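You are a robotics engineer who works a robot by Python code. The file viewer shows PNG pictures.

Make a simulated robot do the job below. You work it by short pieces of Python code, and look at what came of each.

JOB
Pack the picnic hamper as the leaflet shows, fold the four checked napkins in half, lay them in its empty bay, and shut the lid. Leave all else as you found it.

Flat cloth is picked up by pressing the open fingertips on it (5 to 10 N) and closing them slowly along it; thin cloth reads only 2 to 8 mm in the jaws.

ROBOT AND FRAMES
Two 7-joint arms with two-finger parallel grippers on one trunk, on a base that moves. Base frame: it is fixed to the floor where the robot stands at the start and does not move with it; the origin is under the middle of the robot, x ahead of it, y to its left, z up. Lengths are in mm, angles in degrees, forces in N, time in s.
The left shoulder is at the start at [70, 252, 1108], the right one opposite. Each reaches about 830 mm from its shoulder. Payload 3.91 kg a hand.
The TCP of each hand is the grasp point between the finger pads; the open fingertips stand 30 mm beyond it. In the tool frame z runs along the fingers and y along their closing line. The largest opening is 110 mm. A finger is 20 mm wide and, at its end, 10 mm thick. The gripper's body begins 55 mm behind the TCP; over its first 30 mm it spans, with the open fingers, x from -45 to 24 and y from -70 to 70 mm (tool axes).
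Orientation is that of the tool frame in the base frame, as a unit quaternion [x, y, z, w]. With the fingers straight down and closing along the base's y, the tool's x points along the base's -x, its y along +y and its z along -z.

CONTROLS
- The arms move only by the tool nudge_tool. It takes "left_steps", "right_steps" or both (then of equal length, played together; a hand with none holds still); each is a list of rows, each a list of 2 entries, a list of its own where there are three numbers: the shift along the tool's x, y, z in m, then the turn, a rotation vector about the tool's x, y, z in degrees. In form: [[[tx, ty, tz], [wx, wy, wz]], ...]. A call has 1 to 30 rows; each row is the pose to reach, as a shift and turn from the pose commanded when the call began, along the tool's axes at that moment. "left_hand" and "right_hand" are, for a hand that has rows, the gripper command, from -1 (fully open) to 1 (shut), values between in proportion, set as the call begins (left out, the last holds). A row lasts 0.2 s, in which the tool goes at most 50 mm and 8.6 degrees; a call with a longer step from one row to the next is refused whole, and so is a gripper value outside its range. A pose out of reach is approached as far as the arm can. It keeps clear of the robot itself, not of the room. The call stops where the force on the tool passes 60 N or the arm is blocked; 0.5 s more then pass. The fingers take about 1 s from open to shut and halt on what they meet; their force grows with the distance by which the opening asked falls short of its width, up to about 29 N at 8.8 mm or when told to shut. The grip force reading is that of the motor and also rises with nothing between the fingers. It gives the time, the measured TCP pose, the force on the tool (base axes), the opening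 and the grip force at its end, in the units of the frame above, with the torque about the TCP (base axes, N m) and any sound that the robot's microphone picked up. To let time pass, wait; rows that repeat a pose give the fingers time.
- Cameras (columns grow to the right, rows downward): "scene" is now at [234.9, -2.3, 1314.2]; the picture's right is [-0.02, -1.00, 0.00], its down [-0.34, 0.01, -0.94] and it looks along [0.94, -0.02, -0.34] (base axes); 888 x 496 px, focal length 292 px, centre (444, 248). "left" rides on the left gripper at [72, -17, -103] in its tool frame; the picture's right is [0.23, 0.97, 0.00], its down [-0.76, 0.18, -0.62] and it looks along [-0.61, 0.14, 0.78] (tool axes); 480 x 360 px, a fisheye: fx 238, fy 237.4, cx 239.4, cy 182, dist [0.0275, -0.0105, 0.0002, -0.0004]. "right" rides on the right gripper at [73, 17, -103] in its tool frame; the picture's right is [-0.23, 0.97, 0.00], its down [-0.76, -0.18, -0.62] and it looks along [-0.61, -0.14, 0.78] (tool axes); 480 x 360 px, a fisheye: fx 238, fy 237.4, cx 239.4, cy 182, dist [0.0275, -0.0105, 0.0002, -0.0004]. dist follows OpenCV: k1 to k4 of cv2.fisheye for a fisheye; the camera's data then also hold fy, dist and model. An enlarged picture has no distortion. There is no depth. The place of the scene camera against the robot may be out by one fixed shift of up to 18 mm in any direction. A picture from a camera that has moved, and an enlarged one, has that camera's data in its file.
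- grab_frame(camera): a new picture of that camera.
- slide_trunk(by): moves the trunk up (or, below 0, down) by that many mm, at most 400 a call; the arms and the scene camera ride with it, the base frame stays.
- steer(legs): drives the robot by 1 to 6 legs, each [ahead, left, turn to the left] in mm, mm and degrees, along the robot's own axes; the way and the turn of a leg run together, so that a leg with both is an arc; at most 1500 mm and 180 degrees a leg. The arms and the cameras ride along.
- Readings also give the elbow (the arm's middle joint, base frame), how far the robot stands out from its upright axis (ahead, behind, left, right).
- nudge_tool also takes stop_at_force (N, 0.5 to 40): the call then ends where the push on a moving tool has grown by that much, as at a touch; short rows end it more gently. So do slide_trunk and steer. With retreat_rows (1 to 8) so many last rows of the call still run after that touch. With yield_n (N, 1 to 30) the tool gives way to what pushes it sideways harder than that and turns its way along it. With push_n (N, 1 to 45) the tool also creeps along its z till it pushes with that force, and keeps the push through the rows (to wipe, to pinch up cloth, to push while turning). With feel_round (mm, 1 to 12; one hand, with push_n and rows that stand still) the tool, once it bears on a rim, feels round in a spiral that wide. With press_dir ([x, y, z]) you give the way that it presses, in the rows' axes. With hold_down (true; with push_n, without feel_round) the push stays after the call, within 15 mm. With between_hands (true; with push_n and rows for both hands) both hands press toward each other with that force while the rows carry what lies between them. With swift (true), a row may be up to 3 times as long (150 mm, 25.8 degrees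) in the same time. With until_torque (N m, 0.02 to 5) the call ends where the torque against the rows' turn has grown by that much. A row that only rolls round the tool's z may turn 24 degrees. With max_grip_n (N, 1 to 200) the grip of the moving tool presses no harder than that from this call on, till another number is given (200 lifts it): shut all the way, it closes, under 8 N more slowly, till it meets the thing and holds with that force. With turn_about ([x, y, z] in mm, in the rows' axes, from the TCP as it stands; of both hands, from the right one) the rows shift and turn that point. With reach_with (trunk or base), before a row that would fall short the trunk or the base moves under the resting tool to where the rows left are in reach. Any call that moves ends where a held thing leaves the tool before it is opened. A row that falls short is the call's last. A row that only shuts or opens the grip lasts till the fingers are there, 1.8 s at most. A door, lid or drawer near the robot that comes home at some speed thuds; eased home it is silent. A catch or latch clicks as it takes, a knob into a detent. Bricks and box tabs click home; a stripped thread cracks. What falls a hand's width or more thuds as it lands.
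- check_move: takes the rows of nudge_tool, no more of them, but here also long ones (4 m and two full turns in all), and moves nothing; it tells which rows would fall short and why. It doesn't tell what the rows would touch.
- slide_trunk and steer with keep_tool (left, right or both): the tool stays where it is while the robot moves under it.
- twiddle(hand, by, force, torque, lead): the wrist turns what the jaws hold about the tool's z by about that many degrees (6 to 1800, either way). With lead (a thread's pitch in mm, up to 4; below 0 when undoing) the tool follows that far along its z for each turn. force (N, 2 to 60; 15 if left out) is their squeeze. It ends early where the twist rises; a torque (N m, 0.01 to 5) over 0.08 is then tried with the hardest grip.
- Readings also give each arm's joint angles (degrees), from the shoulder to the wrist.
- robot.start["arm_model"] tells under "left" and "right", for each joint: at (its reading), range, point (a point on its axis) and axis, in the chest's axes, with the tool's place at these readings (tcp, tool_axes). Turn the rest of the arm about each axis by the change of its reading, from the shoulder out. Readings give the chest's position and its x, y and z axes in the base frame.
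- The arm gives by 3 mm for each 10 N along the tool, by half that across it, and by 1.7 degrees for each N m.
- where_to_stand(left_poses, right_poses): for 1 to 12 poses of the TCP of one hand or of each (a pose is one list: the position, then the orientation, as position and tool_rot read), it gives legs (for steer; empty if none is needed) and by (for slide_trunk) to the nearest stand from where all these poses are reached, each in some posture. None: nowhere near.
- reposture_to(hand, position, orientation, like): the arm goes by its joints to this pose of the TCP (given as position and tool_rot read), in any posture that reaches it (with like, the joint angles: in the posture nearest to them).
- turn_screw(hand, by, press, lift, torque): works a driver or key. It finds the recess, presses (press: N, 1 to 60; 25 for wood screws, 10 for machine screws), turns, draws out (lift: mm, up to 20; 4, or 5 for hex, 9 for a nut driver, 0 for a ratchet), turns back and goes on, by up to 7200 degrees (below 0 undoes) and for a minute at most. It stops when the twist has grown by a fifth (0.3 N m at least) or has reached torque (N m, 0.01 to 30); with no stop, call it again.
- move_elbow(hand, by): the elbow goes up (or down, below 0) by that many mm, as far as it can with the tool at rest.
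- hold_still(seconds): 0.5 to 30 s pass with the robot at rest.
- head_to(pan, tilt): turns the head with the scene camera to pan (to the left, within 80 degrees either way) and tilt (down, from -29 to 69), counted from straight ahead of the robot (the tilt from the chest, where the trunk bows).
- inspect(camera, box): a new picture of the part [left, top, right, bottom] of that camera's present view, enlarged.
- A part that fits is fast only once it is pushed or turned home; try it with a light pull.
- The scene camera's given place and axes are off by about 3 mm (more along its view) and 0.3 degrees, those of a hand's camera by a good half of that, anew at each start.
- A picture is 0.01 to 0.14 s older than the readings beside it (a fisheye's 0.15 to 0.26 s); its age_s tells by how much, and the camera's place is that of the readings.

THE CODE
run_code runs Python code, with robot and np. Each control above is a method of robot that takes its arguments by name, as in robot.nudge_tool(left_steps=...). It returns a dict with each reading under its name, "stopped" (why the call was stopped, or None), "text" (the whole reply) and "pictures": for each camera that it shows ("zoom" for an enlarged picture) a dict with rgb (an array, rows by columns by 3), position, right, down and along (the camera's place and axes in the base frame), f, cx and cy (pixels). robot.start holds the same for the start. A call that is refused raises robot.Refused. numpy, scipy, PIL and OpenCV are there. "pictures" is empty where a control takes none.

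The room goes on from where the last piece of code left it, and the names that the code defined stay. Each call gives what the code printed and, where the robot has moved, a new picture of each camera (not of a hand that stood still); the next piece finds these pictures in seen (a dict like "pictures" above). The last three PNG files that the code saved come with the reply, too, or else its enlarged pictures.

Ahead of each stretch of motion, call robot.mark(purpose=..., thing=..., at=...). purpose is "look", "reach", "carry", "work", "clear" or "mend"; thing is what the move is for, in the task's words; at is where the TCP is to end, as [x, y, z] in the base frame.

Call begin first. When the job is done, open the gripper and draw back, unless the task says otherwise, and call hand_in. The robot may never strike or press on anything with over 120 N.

Request:
begin()

```text
The code runs in /workdir/runs/start0.
t: 0.0
left_position: [367.8, -9.5, 1321.6]
left_tool_rot: [-0.005, 1.0, -0.002, 0.0]
left_wrist_force: [0.0, 0.0, 0.0]
left_wrist_torque: [0.0, 0.0, 0.0]
left_opening: 110.0
left_finger_force: 0.1
left_joint angles: [167.2, 4.4, -80.8, 67.5, -46.3, 115.5, -101.8]
left_elbow: [289.0, 247.9, 1359.1]
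right_position: [281.2, -324.0, 1256.6]
right_tool_rot: [0.001, 1.0, 0.001, 0.004]
right_wrist_force: [0.0, 0.0, 0.0]
right_wrist_torque: [0.0, 0.0, 0.0]
right_opening: 110.0
right_finger_force: 0.0
right_joint angles: [45.2, 135.9, 24.4, 112.7, -30.6, 102.4, -146.2]
right_elbow: [27.0, -475.2, 1353.0]
trunk travel left (down, up): [-372.0, 142.0]
robot x, y, heading: [0.3, -1.2, -0.1]
stands out: [410.0, 300.0, 320.0, 560.0]
chest position: [51.9, -0.1, 1117.7]
chest axes: [[0.8731, 0.0, -0.4875], [0.0, 1.0, 0.0], [0.4875, 0.0, 0.8731]]
head pan, tilt: [-1.2, 20.1]
at 0 s; pictures: scene, right, left
```

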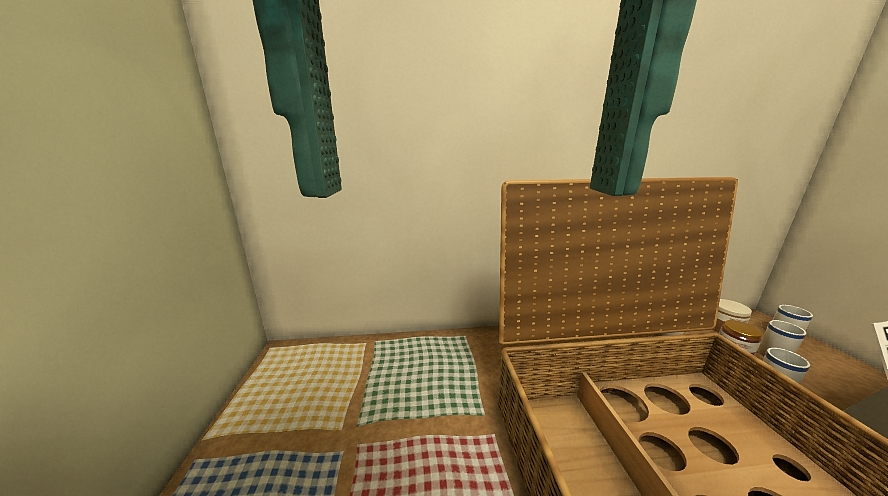

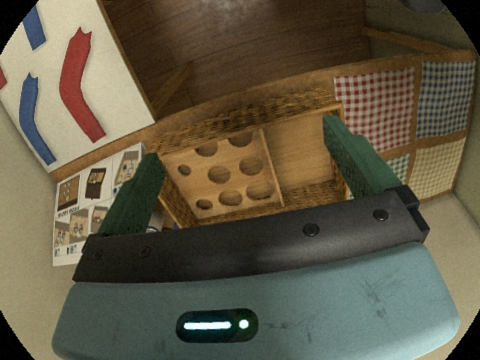

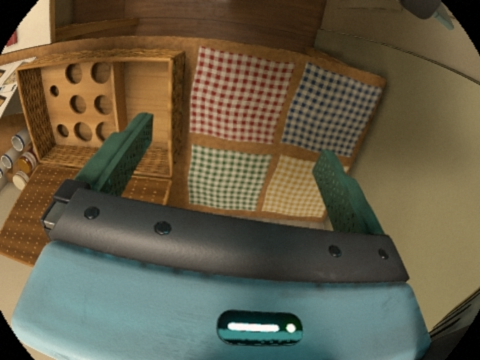

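```python
import numpy as np, cv2, json
from PIL import Image
print(robot.start.keys())
for k,v in robot.start['pictures'].items():
    print(k,{a:(b if a!='rgb' else b.shape) for a,b in v.items()})
print(robot.start['arm_model'])
print([m for m in dir(robot) if not m.startswith('_')])
robot.mark(purpose="look",thing="leaflet and hamper items",at=[281.2,-324.0,1256.6])
r=robot.head_to(pan=-40,tilt=45)
print(r['text'])
```

```text
dict_keys(['stopped', 'text', 't', 'left_position', 'left_tool_rot', 'left_wrist_force', 'left_wrist_torque', 'left_opening', 'left_finger_force', 'left_joint angles', 'left_elbow', 'right_position', 'right_tool_rot', 'right_wrist_force', 'right_wrist_torque', 'right_opening', 'right_finger_force', 'right_joint angles', 'right_elbow', 'trunk travel left (down, up)', 'robot x, y, heading', 'stands out', 'chest position', 'chest axes', 'head pan, tilt', 'pictures', 'arm_model'])
scene {'position': array([ 234.9,   -2.3, 1314.2]), 'right': array([-0.0206, -0.9998,  0.    ]), 'down': array([-0.3428,  0.0071, -0.9394]), 'along': array([ 0.9392, -0.0194, -0.3429]), 'f': 291.7, 'cx': 444.0, 'cy': 248.0, 'age_s': 0.049, 'rgb': (496, 888, 3)}
right {'position': array([ 207.9, -307.5, 1359.3]), 'right': array([0.228 , 0.9737, 0.0052]), 'down': array([ 0.7565, -0.1806,  0.6286]), 'along': array([ 0.613 , -0.1393, -0.7778]), 'f': 238.0, 'cx': 239.4, 'cy': 182.0, 'fy': 237.4, 'dist': array([ 0.0275, -0.0105,  0.0002, -0.0004]), 'model': 'fisheye', 'age_s': 0.236, 'rgb': (360, 480, 3)}
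left {'position': array([ 295.3,  -27.3, 1424.8]), 'right': array([-0.2377,  0.9714, -0.0025]), 'down': array([0.7588, 0.1872, 0.6239]), 'along': array([ 0.6065,  0.1465, -0.7816]), 'f': 238.0, 'cx': 239.4, 'cy': 182.0, 'fy': 237.4, 'dist': array([ 0.0275, -0.0105,  0.0002, -0.0004]), 'model': 'fisheye', 'age_s': 0.239, 'rgb': (360, 480, 3)}
{'left': {'at': [167.2, 4.39, -80.82, 67.49, -46.26, 115.53, -101.76], 'range': [[-66.0, 170.0], [-23.0, 147.0], [-147.0, 147.0], [2.0, 144.0], [-164.0, 164.0], [-115.0, 115.0], [-172.0, 172.0]], 'point': [[20.0, 182.0, 0.0], [20.0, 252.0, 0.0], [42.1, 259.6, 97.1], [89.4, 248.0, 326.8], [92.8, 174.9, 399.0], [83.7, -8.9, 497.8], [110.5, -9.1, 449.8]], 'axis': [[0.0, -1.0, 0.0], [-0.9751, 0.0, 0.2216], [-0.221, -0.0766, -0.9723], [0.9654, -0.159, -0.2069], [0.0436, 0.88, -0.473], [0.8533, 0.2134, 0.4757], [-0.4877, 0.0037, 0.873]], 'slides': [False, False, False, False, False, False, False], 'tcp': [176.3, -9.6, 332.0], 'tool_axes': [[-0.873, -0.0097, -0.4876], [-0.0067, 0.9999, -0.008], [0.4877, -0.0037, -0.873]]}, 'right': {'at': [45.23, 135.89, 24.37, 112.67, -30.64, 102.41, -146.18], 'range': [[-66.0, 170.0], [-23.0, 147.0], [-147.0, 147.0], [2.0, 144.0], [-164.0, 164.0], [-115.0, 115.0], [-172.0, 172.0]], 'point': [[20.0, -182.0, 0.0], [20.0, -252.0, 0.0], [-30.9, -321.5, 50.5], [-136.5, -474.7, 193.8], [-86.6, -437.3, 275.4], [38.8, -324.2, 398.4], [65.9, -324.1, 350.5]], 'axis': [[0.0, -1.0, 0.0], [-0.7042, 0.0, -0.71], [-0.5098, -0.696, 0.5057], [-0.7407, 0.6541, 0.1535], [0.6003, 0.5416, 0.5885], [-0.4835, 0.8319, -0.2724], [0.4933, 0.0019, -0.8699]], 'slides': [False, False, False, False, False, False, False], 'tcp': [132.5, -323.8, 233.1], 'tool_axes': [[-0.8699, 0.0021, -0.4933], [0.0009, 1.0, 0.0026], [0.4933, 0.0019, -0.8699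]]}}
['Refused', 'start']
t: 1.0
left_position: [367.8, -9.5, 1321.6]
left_tool_rot: [-0.005, 1.0, -0.002, 0.0]
left_wrist_force: [0.0, -0.1, -0.1]
left_wrist_torque: [0.02, 0.0, 0.0]
left_opening: 110.0
left_finger_force: 0.1
left_joint angles: [167.2, 4.4, -80.8, 67.5, -46.3, 115.5, -101.8]
left_elbow: [289.0, 247.9, 1359.1]
right_position: [281.2, -324.0, 1256.6]
right_tool_rot: [0.001, 1.0, 0.001, 0.004]
right_wrist_force: [0.0, 0.0, 0.0]
right_wrist_torque: [0.0, 0.0, 0.0]
right_opening: 110.0
right_finger_force: 0.1
right_joint angles: [45.2, 135.9, 24.4, 112.7, -30.6, 102.4, -146.2]
right_elbow: [27.0, -475.2, 1353.0]
trunk travel left (down, up): [-372.0, 142.0]
robot x, y, heading: [0.3, -1.2, -0.1]
stands out: [410.0, 300.0, 320.0, 560.0]
chest position: [51.9, -0.1, 1117.7]
chest axes: [[0.8731, 0.0, -0.4875], [0.0, 1.0, 0.0], [0.4875, 0.0, 0.8731]]
head pan, tilt: [-4.6, 22.2]
cut short: leg 1
at 1 s; pictures: scene
```

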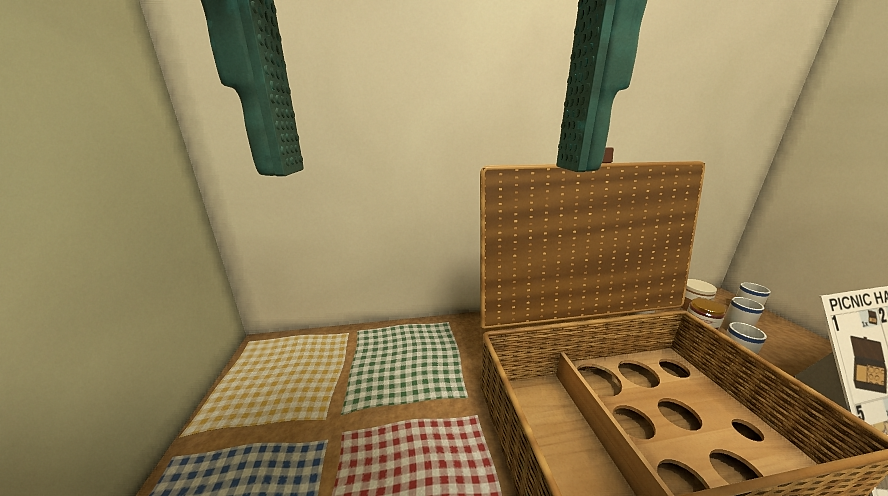

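```python
print(r['stopped'])
def save(p,name,scale=1):
    im=Image.fromarray(p['rgb'])
    if scale!=1: im=im.resize((int(im.width*scale),int(im.height*scale)),Image.LANCZOS)
    im.save(name)
z=robot.inspect(camera='right',box=[30,120,170,280]); print(z['text']); save(z['pictures']['zoom'],'a.png')
print({a:(b if a!='rgb' else b.shape) for a,b in z['pictures']['zoom'].items()})
z=robot.inspect(camera='right',box=[0,0,200,180]); save(z['pictures']['zoom'],'b.png')
z=robot.inspect(camera='scene',box=[660,250,888,450]); save(z['pictures']['zoom'],'c.png')
```

```text
None
2.05 times; it has an f, cx and cy of its own
{'position': array([ 207.9, -307.5, 1359.3]), 'right': array([0.2279, 0.9737, 0.0053]), 'down': array([ 0.7565, -0.1806,  0.6286]), 'along': array([ 0.613 , -0.1392, -0.7778]), 'f': 488.2, 'cx': 626.1, 'cy': 181.1, 'age_s': 0.206, 'rgb': (480, 480, 3)}
at 1 s; pictures: a.png, b.png, c.png
```

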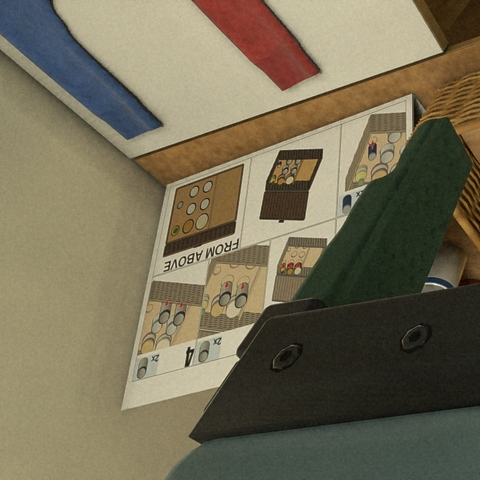

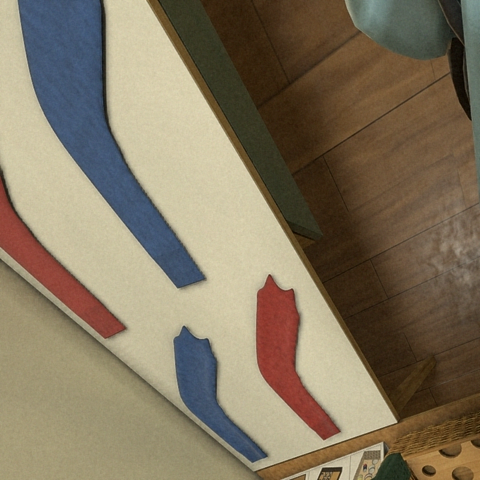

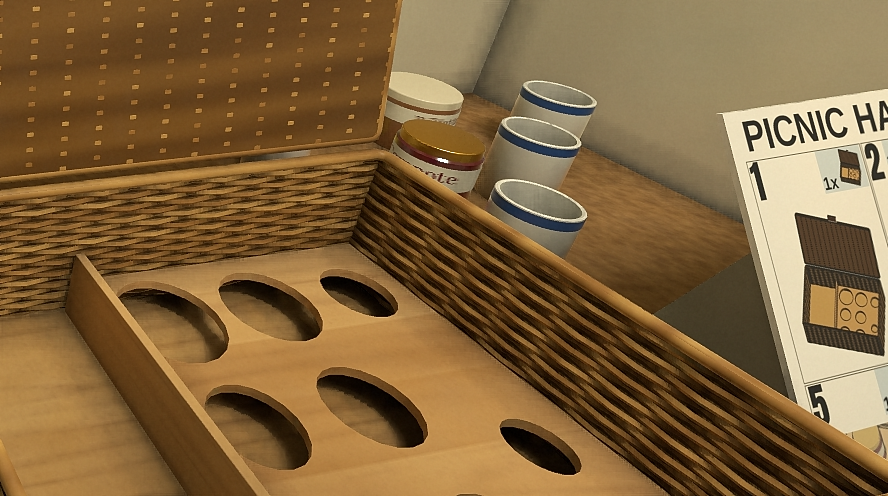

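```python
from scipy.spatial.transform import Rotation as Rot, Slerp
def ray(p,u,v):
    if p.get('model')=='fisheye':
        K=np.array([[p['f'],0,p['cx']],[0,p['fy'],p['cy']],[0,0,1.]])
        x,y=(u-p['cx'])/p['f'],(v-p['cy'])/p['fy']
        rd=np.hypot(x,y); k=p['dist']; th=rd
        for _ in range(20):
            f=th*(1+k[0]*th**2+k[1]*th**4+k[2]*th**6+k[3]*th**8)-rd
            d=1+3*k[0]*th**2+5*k[1]*th**4+7*k[2]*th**6+9*k[3]*th**8
            th-=f/d
        if rd<1e-9: c=np.array([0,0,1.])
        else: c=np.array([np.sin(th)*x/rd,np.sin(th)*y/rd,np.cos(th)])
    else:
        c=np.array([(u-p['cx'])/p['f'],(v-p['cy'])/p['f'],1.])
    d=c[0]*np.array(p['right'])+c[1]*np.array(p['down'])+c[2]*np.array(p['along'])
    return np.array(p['position'],float),d/np.linalg.norm(d)
def onz(p,u,v,z):
    o,d=ray(p,u,v); return o+d*(z-o[2])/d[2]
def proj(p,X):
    X=np.atleast_2d(np.array(X,float))-p['position']
    c=np.stack([X@p['right'],X@p['down'],X@p['along']],1)
    if p.get('model')=='fisheye':
        r=np.hypot(c[:,0],c[:,1]); th=np.arctan2(r,c[:,2]); k=p['dist']
        td=th*(1+k[0]*th**2+k[1]*th**4+k[2]*th**6+k[3]*th**8)
        s=td/np.maximum(r,1e-9)
        return np.stack([p['cx']+p['f']*c[:,0]*s,p['cy']+p['fy']*c[:,1]*s],1)
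    return np.stack([p['cx']+p['f']*c[:,0]/c[:,2],p['cy']+p['f']*c[:,1]/c[:,2]],1)
def tri(*obs):
    A=np.zeros((3,3));b=np.zeros(3);rs=[]
    for p,u,v in obs:
        o,d=ray(p,u,v);M=np.eye(3)-np.outer(d,d);A+=M;b+=M@o;rs.append((o,d))
    X=np.linalg.solve(A,b)
    return X.round(1),[round(float(np.linalg.norm(np.cross(X-o,d))),1) for o,d in rs]
def ortho(p,z,x0,x1,y0,y1,res=1.0,grid=50):
    # top-down: rows: x from x1 (top) to x0 ; cols: y from y1 (left) to y0
    xs=np.arange(x1,x0,-res); ys=np.arange(y1,y0,-res)
    X,Y=np.meshgrid(xs,ys,indexing='ij')
    P=np.stack([X.ravel(),Y.ravel(),np.full(X.size,z)],1)
    uv=proj(p,P).astype(np.float32)
    front=((P-p['position'])@p['along'])>0
    if p.get('model')!='fisheye': uv[~front]=-10
    im=cv2.remap(p['rgb'],uv[:,0].reshape(X.shape),uv[:,1].reshape(X.shape),cv2.INTER_CUBIC)
    im=np.ascontiguousarray(im)
    if grid:
        ov=im.copy()
        for x in np.arange(np.ceil(x0/grid)*grid,x1,grid):
            r_=int(round((x1-x)/res)); cv2.line(ov,(0,r_),(im.shape[1],r_),(0,255,255),1); cv2.putText(im,str(int(x)),(2,r_-2),0,0.4,(255,255,255),1);cv2.putText(ov,str(int(x)),(2,r_-2),0,0.4,(255,255,255),1)
        for y in np.arange(np.ceil(y0/grid)*grid,y1,grid):
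            c_=int(round((y1-y)/res)); cv2.line(ov,(c_,0),(c_,im.shape[0]),(0,255,255),1); cv2.putText(im,str(int(y)),(c_+2,12),0,0.4,(255,255,255),1);cv2.putText(ov,str(int(y)),(c_+2,12),0,0.4,(255,255,255),1)
        im=cv2.addWeighted(im,0.65,ov,0.35,0)
    return im
def sv(im,name): Image.fromarray(im).save(name)
S0=robot.start['pictures']['scene'];L0=robot.start['pictures']['left'];R0=robot.start['pictures']['right']
# napkin corners
print('red far-right',tri((S0,495,435),(L0,190,133),(R0,340,150)))
print('red far-left',tri((S0,355,446),(L0,273,145),(R0,410,151)))
print('green near-right',tri((S0,484,414),(L0,190,148)))
print('green near-left',tri((S0,359,425),(L0,270,156)))
print('blue far-right',tri((S0,342,451),(L0,283,145),(R0,417,139)))
print('hamper back-left top',tri((S0,502,346),(L0,170,172)))
print('hole',tri((S0,661,451),(L0,102,104),(R0,250,167)))
print('hole',tri((S0,713,446),(L0,78,105),(R0,219,175)))
print('hole',tri((S0,792,467),(L0,54,91),(R0,184,170)))
```

```text
red far-right (array([617.4, -98.2, 803.9]), [6.8, 13.9, 16.7])
red far-left (array([618.5, 148.6, 809.6]), [13.6, 7.2, 20.2])
green near-right (array([725. , -99.2, 735.9]), [3.9, 3.9])
green near-left (array([670.6, 162.9, 775.1]), [2.0, 2.0])
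blue far-right (array([604.4, 177.1, 802.2]), [7.7, 6.1, 2.0])
hamper back-left top (array([ 649. , -111.1,  981.7]), [0.1, 0.1])
hole (array([ 566.1, -360.3,  842.5]), [6.3, 3.2, 4.5])
hole (array([ 574.4, -448.1,  843. ]), [10.0, 8.1, 2.8])
hole (array([ 535. , -535.1,  846.9]), [8.8, 8.1, 1.1])
at 1 s; pictures: none, as the robot has not moved
```

```python
ST=dict(r)
def upd(res):
    global ST
    for k,v in res.items():
        if k not in('pictures',): ST[k]=v
    return res
def pose(h): return np.array(ST[h+'_position'],float),Rot.from_quat(ST[h+'_tool_rot'])
DOWN=Rot.from_quat([0,1,0,0])
def Rz(a): return Rot.from_euler('z',a,degrees=True)
def Ry(a): return Rot.from_euler('y',a,degrees=True)
def Rx(a): return Rot.from_euler('x',a,degrees=True)
def rel(p0,R0_,p,R):
    return [list(map(float,R0_.inv().apply(np.array(p,float)-p0)/1000)),list(map(float,(R0_.inv()*R).as_rotvec(degrees=True)))]
def path(p0,R0_,wps,step=40,astep=7.5,n=None,blend=0,ease=True):
    # wps: list of (p,R); returns absolute poses sampled along polyline (corners rounded by blend mm)
    P=[np.array(p0,float)]+[np.array(w[0],float) for w in wps]; Q=[R0_]+[w[1] for w in wps]
    dp=[];dq=[]
    for i in range(len(P)-1):
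        sl=Slerp([0,1],Rot.concatenate([Q[i],Q[i+1]]))
        m=max(2,int(max(np.linalg.norm(P[i+1]-P[i]),(Q[i].inv()*Q[i+1]).magnitude()*57.3*step/astep)))
        t=np.linspace(0,1,m+1)[(1 if i else 0):]
        dp.append(P[i]+np.outer(t,P[i+1]-P[i])); dq.append(sl(t).as_quat())
    dp=np.vstack(dp);dq=np.vstack(dq)
    for i in range(1,len(dq)):
        if dq[i]@dq[i-1]<0: dq[i]*=-1
    if blend>0 and len(wps)>1:
        b=int(min(blend,len(dp)//2-1))
        def sm(a):
            e=np.vstack([2*a[0]-a[b:0:-1],a,2*a[-1]-a[-2:-b-2:-1]])
            k=np.ones(2*b+1)/(2*b+1)
            return np.stack([np.convolve(e[:,j],k,'valid') for j in range(a.shape[1])],1)
        dp=sm(dp);dq=sm(dq)
    RR=Rot.from_quat(dq)
    ds=np.maximum(np.linalg.norm(np.diff(dp,axis=0),axis=1)/step,(RR[:-1].inv()*RR[1:]).magnitude()*57.3/astep)
    s=np.r_[0,np.cumsum(ds+1e-9)]
    if n is None: n=max(1,int(np.ceil(s[-1]+(1 if ease and s[-1]>1 else 0))))
    w=np.ones(n)
    if ease and n>=3: w[0]=0.6;w[-1]=0.45
    ts=np.cumsum(w)/w.sum()*s[-1]
    out=[]
    for t in ts:
        p=np.array([np.interp(t,s,dp[:,j]) for j in range(3)]); q=np.array([np.interp(t,s,dq[:,j]) for j in range(4)])
        out.append((p,Rot.from_quat(q)))
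    return out
def rows(h,wps,start=None,**k):
    p0,R0_=start if start is not None else pose(h)
    return [rel(p0,R0_,p,R) for p,R in path(p0,R0_,wps,**k)]
def brief(res,hs=('left','right')):
    s='t=%.1f stopped=%s'%(res.get('t',-1),res.get('stopped'))
    for h in hs:
        s+='\n %s p=%s q=%s F=%s T=%s open=%s gf=%s\n   j=%s elbow=%s'%(h,res[h+'_position'],res[h+'_tool_rot'],res[h+'_wrist_force'],res[h+'_wrist_torque'],res[h+'_opening'],res[h+'_finger_force'],res[h+'_joint angles'],res[h+'_elbow'])
    known=('t:','left_','right_','trunk travel','robot x','stands out','chest ','head pan')
    ex=[l for l in res['text'].split('\n') if not l.startswith(known)]
    print(s,'\n  ',' | '.join(ex))
def chk(h,wps,**k):
    rw=rows(h,wps,**k); c=robot.check_move(**{h+'_steps':rw}); print(len(rw),'rows:',c['text']); return c
def go(h,wps,grip=None,pk={},extra=0,**kw):
    rw=rows(h,wps,**pk); rw+= [rw[-1]]*extra
    a={h+'_steps':rw}
    if grip is not None: a[h+'_hand']=grip
    res=upd(robot.nudge_tool(**a,**kw)); brief(res,(h,)); return res
def G(w): return float(np.clip(1-2*w/110,-1,1))
print(onz(S0,268,340,790),onz(S0,165,490,790),onz(S0,755,310,790))
chk('left',[([400,230,1230],DOWN)])
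sv(ortho(L0,790,300,1000,-800,550,1.5,100),'a.png')
sv(ortho(S0,790,300,1100,-1200,550,1.8,100),'b.png')
sv(ortho(R0,790,200,1000,-1200,550,1.8,100),'c.png')
```

```text
[926.67619975 478.35073055 790.        ] [549.96316465 438.06336762 790.        ] [ 1050.69234908 -1049.45172441   790.        ]
8 rows: every row is in reach
at 1 s; pictures: scene, a.png, b.png, c.png
```

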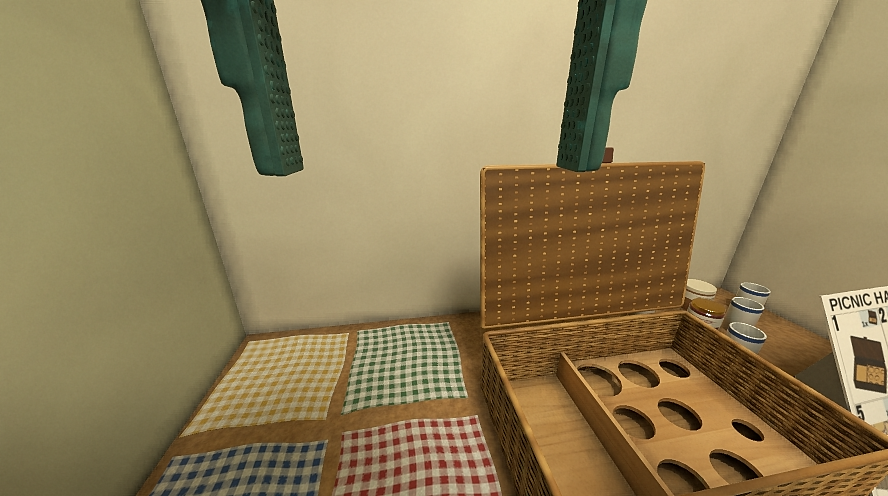

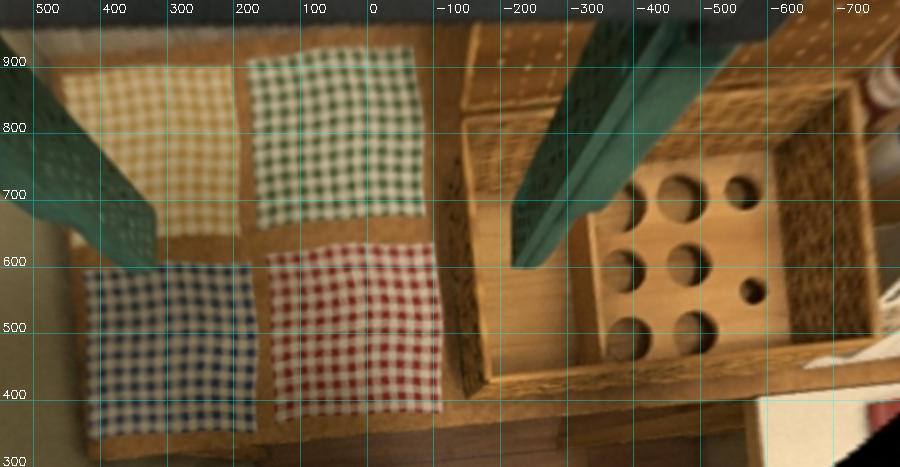

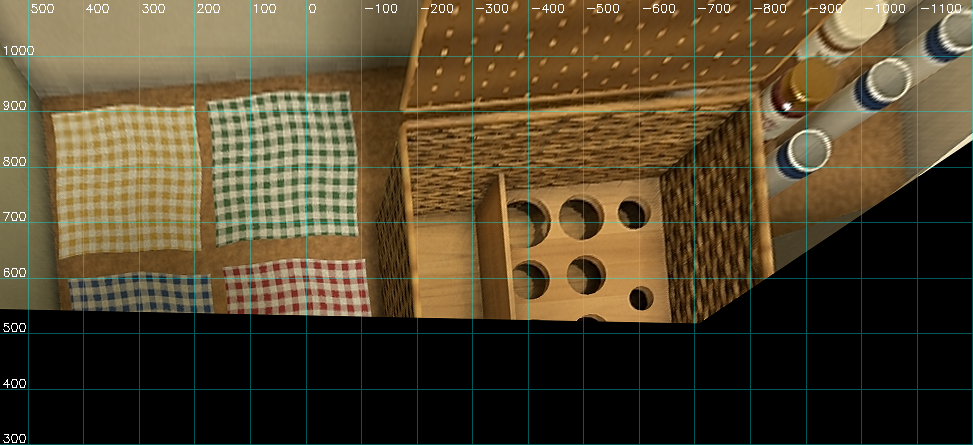

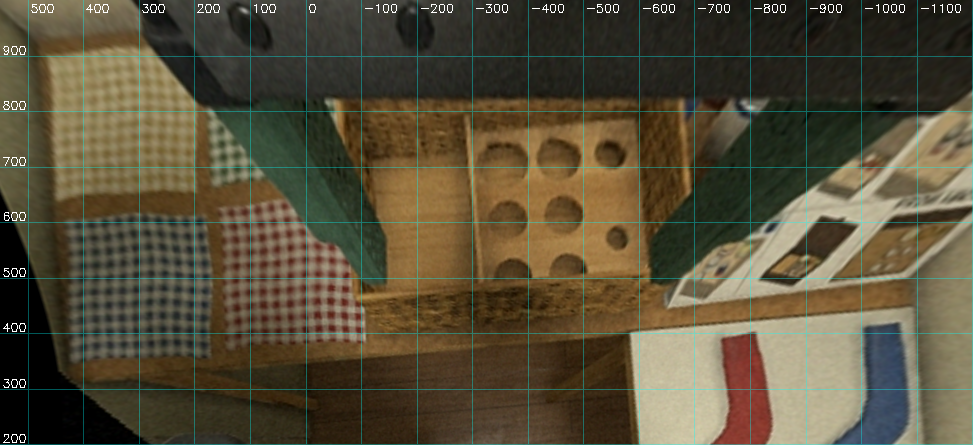

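```python
tgt=[440,110,1180]
chk('left',[(tgt,DOWN)])
robot.mark(purpose="clear",thing="left hand out of the head's way, over the napkins",at=tgt)
go('left',[(tgt,DOWN)])
robot.mark(purpose="look",thing="leaflet and hamper items",at=list(ST['right_position']))
r=upd(robot.head_to(pan=-48,tilt=42)); brief(r,()); print(r['head pan, tilt'])
```

```text
6 rows: every row is in reach
t=2.6 stopped=None
 left p=[437.6, 96.9, 1180.8] q=[0.002, 1.0, 0.006, 0.003] F=[0.0, -0.3, -0.2] T=[0.03, 0.0, 0.0] open=110.0 gf=0.1
   j=[152.8, 27.6, -87.6, 95.6, -58.2, 104.1, -107.5] elbow=[327.0, 379.1, 1279.1] 
   left joints allow a turn about the tool's z of: [70.0, -290.0] | the left forearm leant on something, up to 46 N | hardest press of base, trunk or arm so far: 45 N
t=4.1 stopped=None 
   the left forearm leant on something, up to 53 N | hardest press of base, trunk or arm so far: 53 N
[-48.0, 42.0]
at 4 s; hardest press of base, trunk or arm so far: 53 N; pictures: scene, right, left
```

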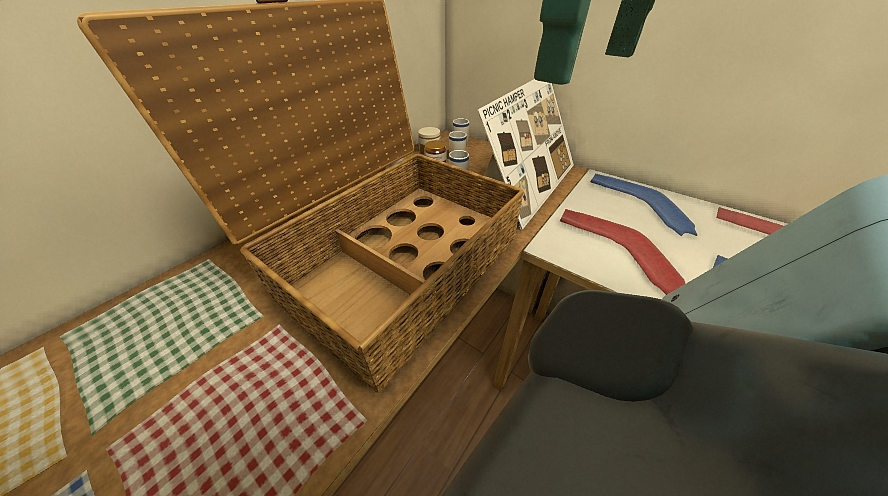

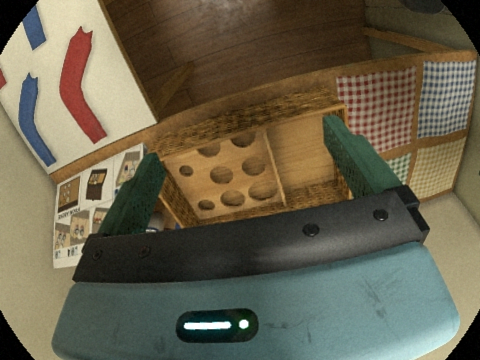

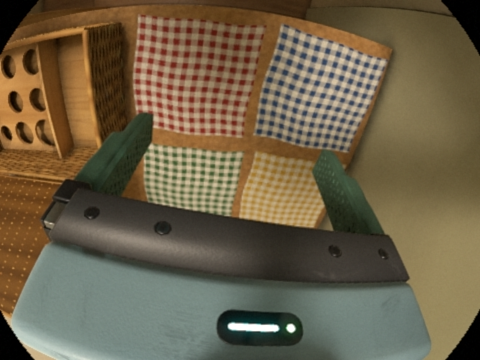

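```python
robot.mark(purpose="mend",thing="left forearm off the wall",at=[440,45,1180])
res=upd(robot.nudge_tool(left_steps=[[[0,-0.025,0],[0,0,0]],[[0,-0.05,0],[0,0,0]],[[0,-0.065,0],[0,0,0]]])); brief(res)
print(res['robot x, y, heading'],res['stands out'])
S1=robot.grab_frame(camera='scene')['pictures']['scene']
z=robot.inspect(camera='scene',box=[440,70,620,235]); print(z['text']); Z1=z['pictures']['zoom']; save(Z1,'a.png',2)
z=robot.inspect(camera='scene',box=[390,100,510,200]); Z2=z['pictures']['zoom']; save(Z2,'b.png',1.5)
```

```text
t=5.2 stopped=None
 left p=[440.9, 45.3, 1179.9] q=[-0.001, 1.0, 0.0, -0.001] F=[0.5, 0.6, 0.0] T=[-0.08, 0.1, 0.02] open=110.0 gf=0.1
   j=[152.7, 17.8, -87.7, 88.8, -57.7, 102.3, -104.7] elbow=[341.1, 325.0, 1289.1]
 right p=[281.5, -323.0, 1257.0] q=[0.001, 1.0, 0.001, 0.004] F=[-0.1, 0.2, -0.4] T=[-0.03, -0.02, -0.01] open=110.0 gf=0.0
   j=[45.3, 135.9, 24.4, 112.6, -30.6, 102.4, -146.2] elbow=[26.9, -474.1, 1354.1] 
   left joints allow a turn about the tool's z of: [70.0, -280.0] | the left forearm leant on something, up to 53 N | hardest press of base, trunk or arm so far: 53 N
[0.4, 1.0, -0.1] [480.0, 300.0, 390.0, 560.0]
3.01 times; it has an f, cx and cy of its own
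at 5 s; hardest press of base, trunk or arm so far: 53 N; pictures: scene, right, left, a.png, b.png
```

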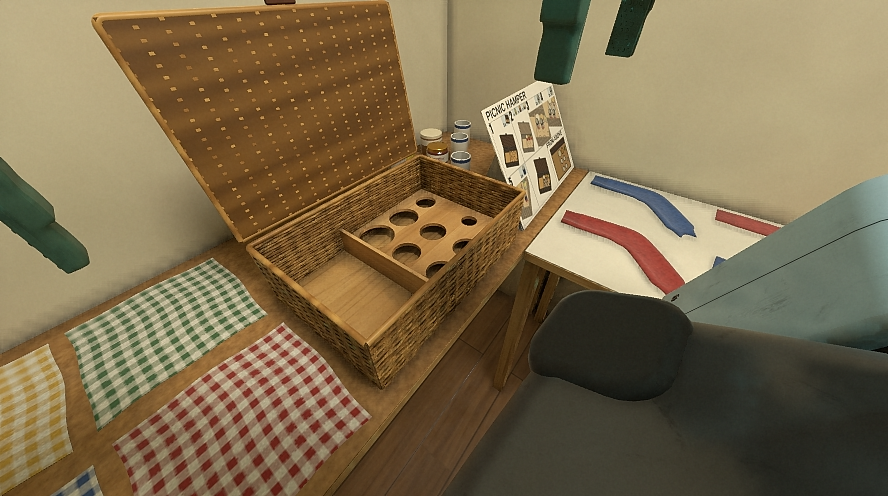

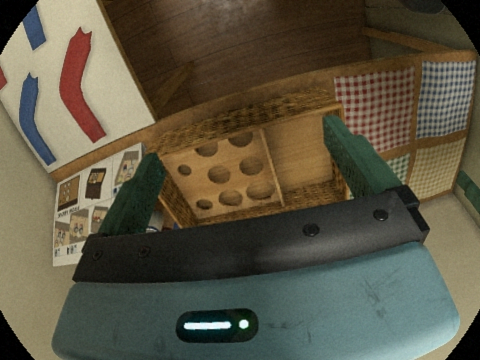

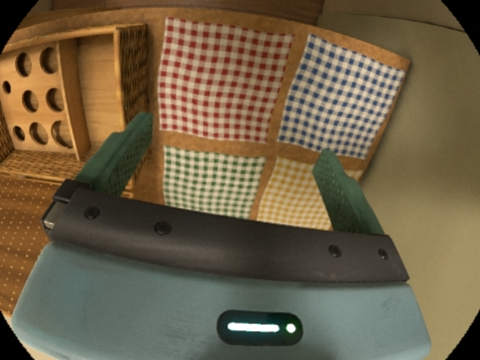

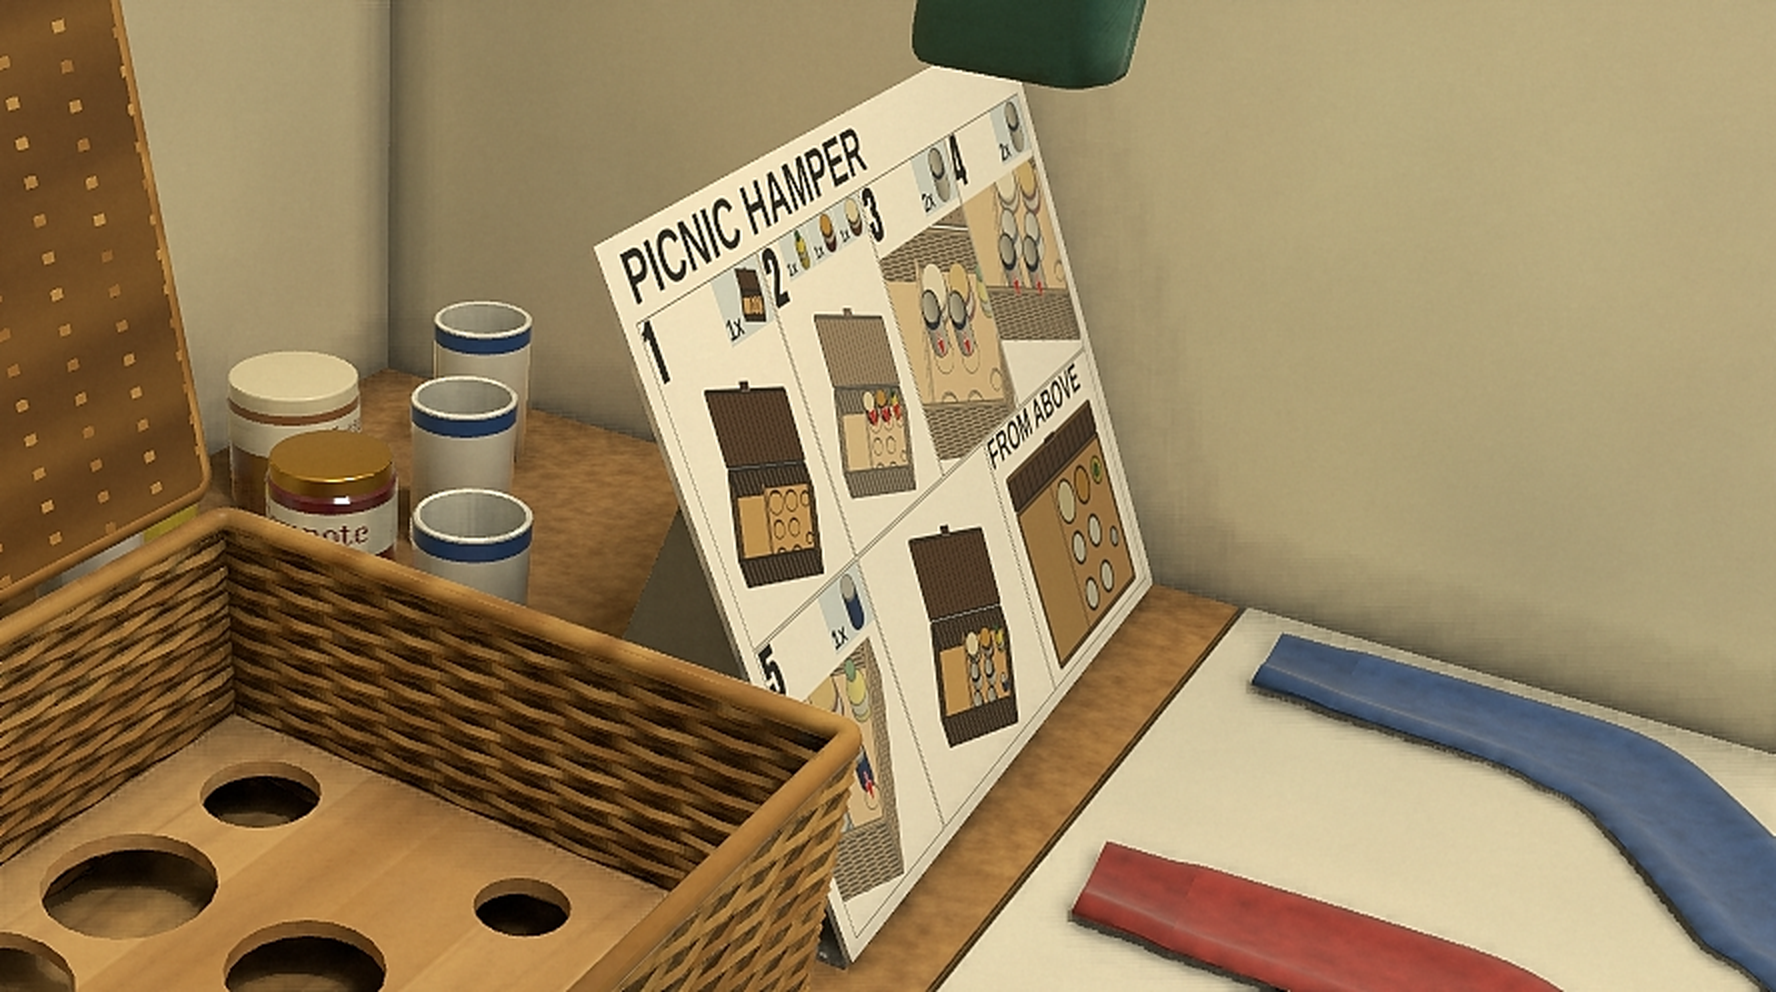

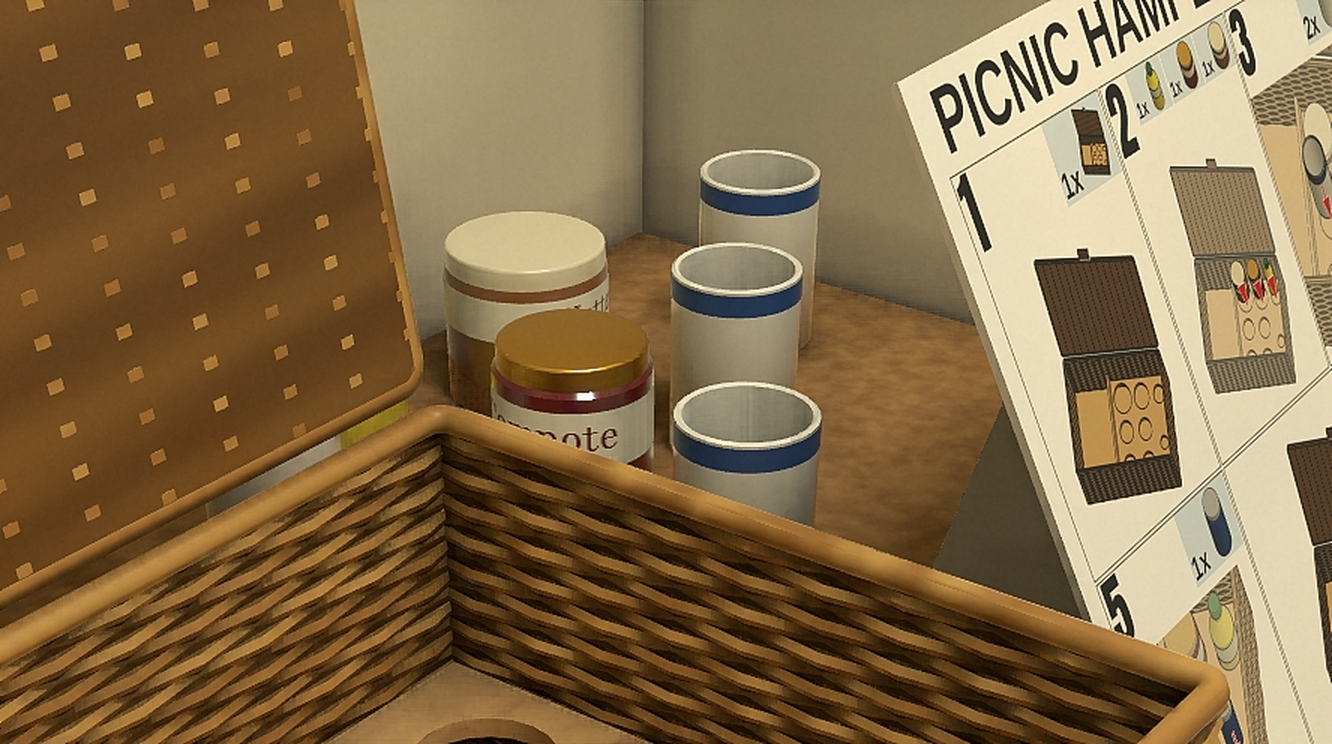

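```python
cs=[(595,248),(1012,35),(1153,584),(848,965)]
# mosaic of zooms, rectified
def zoom(cam,box): return robot.inspect(camera=cam,box=box)['pictures']['zoom']
Zs=[zoom('scene',b) for b in ([470,75,590,157],[480,125,600,207],[480,165,590,247])]
dirs=[ray(Z1,u/2,v/2) for u,v in cs]
W,H=1600,1130
out=np.zeros((H,W,3),np.uint8)
for Z in Zs[::-1]:
    uv=np.array([proj(Z,o+d*1000)[0] for o,d in dirs],np.float32)
    Hm=cv2.getPerspectiveTransform(uv,np.float32([[0,0],[W,0],[W,H],[0,H]]))
    w=cv2.warpPerspective(Z['rgb'],Hm,(W,H),flags=cv2.INTER_CUBIC); m=cv2.warpPerspective(np.ones(Z['rgb'].shape[:2],np.uint8),Hm,(W,H),flags=cv2.INTER_NEAREST)
    out[m>0]=w[m>0]; print(Z['f'])
sv(out,'a.png')
ZL=zoom('left',[0,20,140,190]); save(ZL,'b.png',1.5)
print(onz(Z1,848/2,965/2,790),onz(Z1,1153/2,584/2,790),onz(Z1,389/2,370/2,790))
print('sock table', onz(S1,524,251,790), onz(S1,590,171,790), onz(S1,499,387,0))
```

```text
1764.4
1764.4
1764.4
[ 440.06860124 -663.67530829  790.        ] [  494.06370051 -1105.10269437   790.        ] [ 1059.67524973 -1055.80387506   790.        ]
sock table [ 397.04608561 -594.05549112  790.        ] [  440.12072393 -1114.23142301   790.        ] [ 369.14563842 -621.31948435    0.        ]
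at 5 s; hardest press of base, trunk or arm so far: 53 N; pictures: a.png, b.png
```

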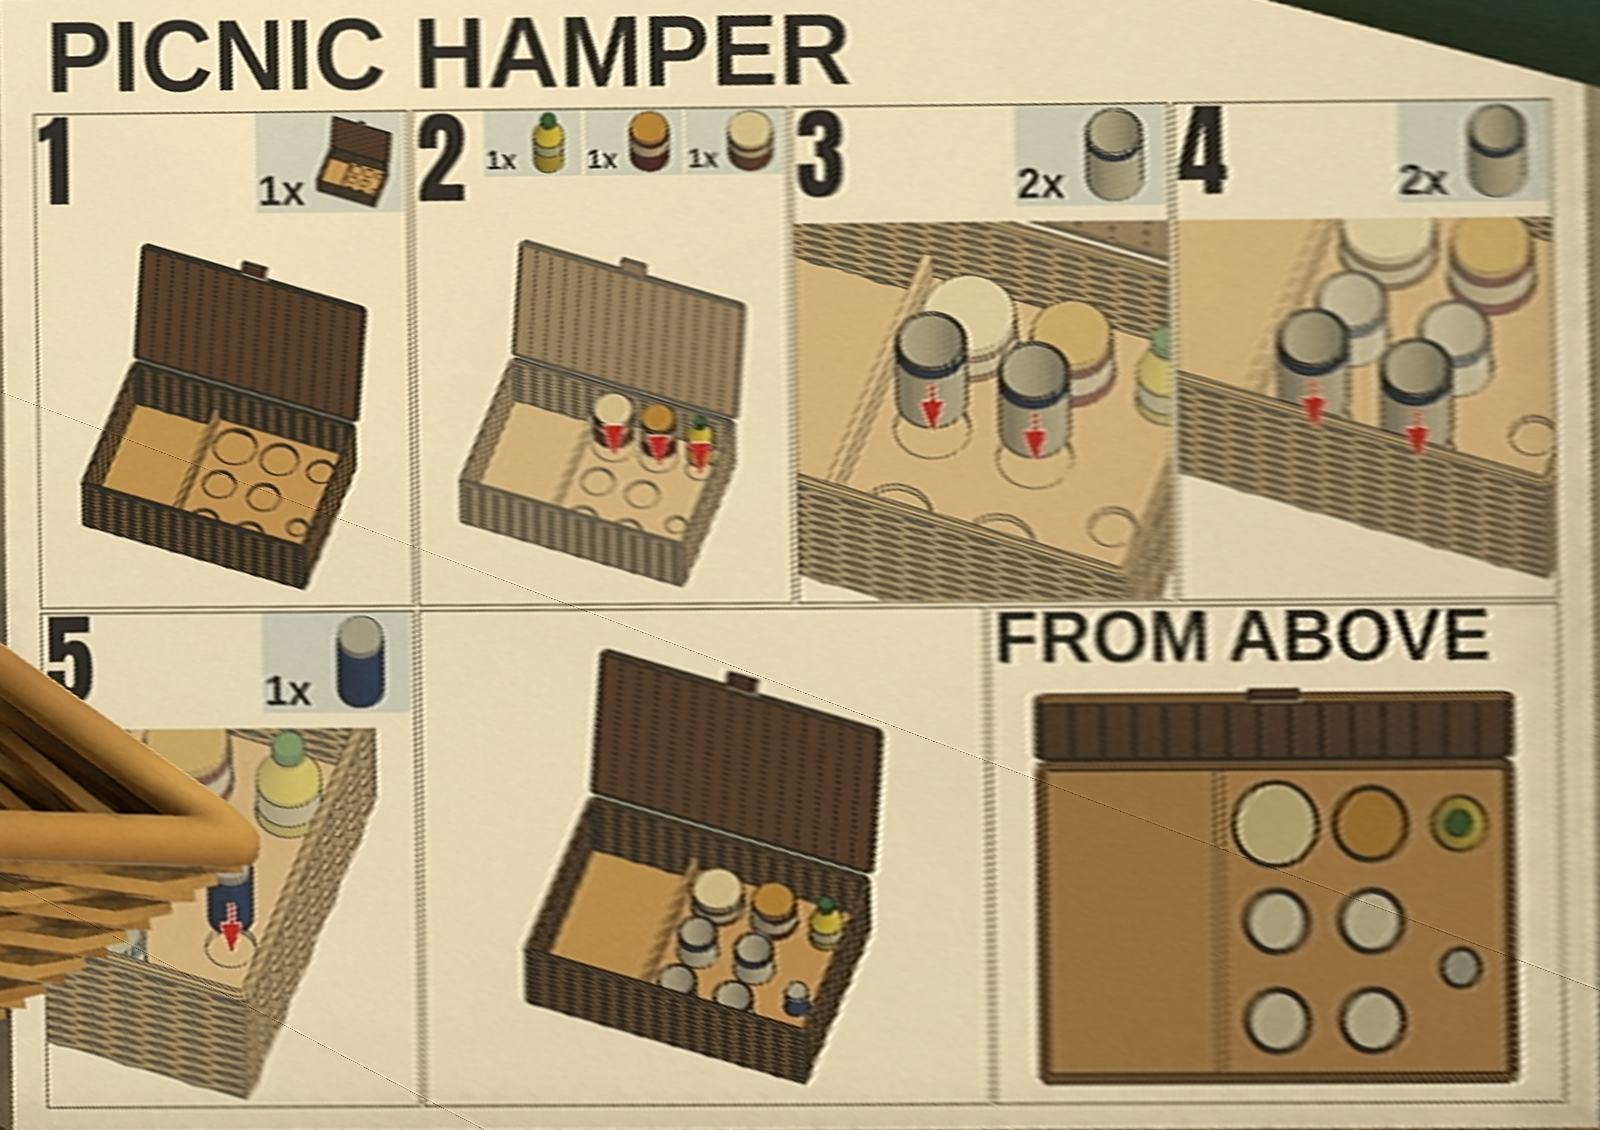

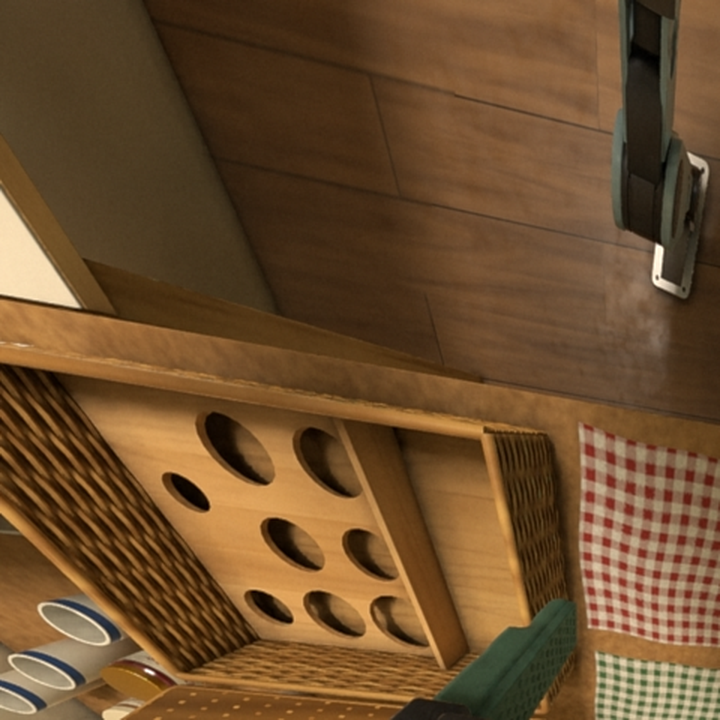

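```python
s=1.5
def ob(p,u,v,sc=1): return (p,u/sc,v/sc)
print('cupA near',tri(ob(Z2,747,413,s),ob(ZL,74,623,s)))
print('cupB',tri(ob(Z2,737,268,s),ob(ZL,42,671,s)))
print('cupC',tri(ob(Z2,760,171,s),ob(ZL,17,698,s)))
print('gold',tri(ob(Z2,572,340,s),ob(ZL,135,680,s)))
print('hamper BR',tri(ob(Z1,222,516,2),ob(ZL,178,678,s)))
print('hole bottle',tri(ob(Z1,261,794,2),ob(ZL,268,607,s)))
print('hole salt',tri(ob(Z1,522,907,2),ob(ZL,186,492,s)))
print('hole gold',tri(ob(Z1,129,886,2),ob(ZL,334,613,s)))
print('hamper FL',tri(ob(S1,371,346),ob(ZL,488,432,s)))
print('FR',onz(Z1,850/2,730/2,925),'BL',onz(S1,247,246,925))
print('cream',onz(Z2,526/s,243/s,890))
Z3=zoom('left',[0,110,90,220]); save(Z3,'b.png',1.5)
Z4=zoom('right',[110,190,200,250]); save(Z4,'c.png',1.5)
sv(ortho(L0,880,600,1100,-1100,-450,0.7,50),'a.png')
for P in ([750,-720,880],[900,-900,880]):
  for t in (0,30,45):
    R=Rz(-20)*Ry(-t)*DOWN
    print(P,t,robot.where_to_stand(right_poses=[P+list(R.as_quat())])['text'])
```

```text
cupA near (array([ 773.1, -801.8,  846.9]), [3.6, 3.6])
cupB (array([ 892.3, -938. ,  842.3]), [4.1, 4.1])
cupC (array([ 1003.3, -1091.9,   822.2]), [8.2, 8.2])
gold (array([ 864.2, -783.1,  857.9]), [6.4, 6.4])
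hamper BR (array([ 789.2, -627.3,  902.5]), [1.1, 1.1])
hole bottle (array([ 711.8, -570. ,  803.5]), [2.0, 2.0])
hole salt (array([ 564.6, -587.8,  799.8]), [1.5, 1.5])
hole gold (array([ 695.1, -469.9,  810.6]), [2.2, 2.2])
hamper FL (array([ 405.8, -159.6,  902.6]), [0.4, 0.4])
FR [ 443.98849175 -624.32611956  925.        ] BL [ 716.76316332 -125.57715294  925.        ]
cream [ 914.14225056 -807.29972075  890.        ]
[750, -720, 880] 0 legs: [[225.0, -225.0, 0.0]]
by: 0.0
[750, -720, 880] 30 legs: [[150.0, -150.0, 0.0]]
by: -100.0
[750, -720, 880] 45 legs: [[150.0, -150.0, 0.0]]
by: 0.0
[900, -900, 880] 0 legs: None
by: None
[900, -900, 880] 30 legs: [[300.0, -300.0, 0.0], [0.0, 0.0, 15.0]]
by: 100.0
[900, -900, 880] 45 legs: [[225.0, -300.0, 0.0], [0.0, 0.0, 30.0]]
by: 0.0
at 5 s; hardest press of base, trunk or arm so far: 53 N; pictures: scene, b.png, c.png, a.png
```

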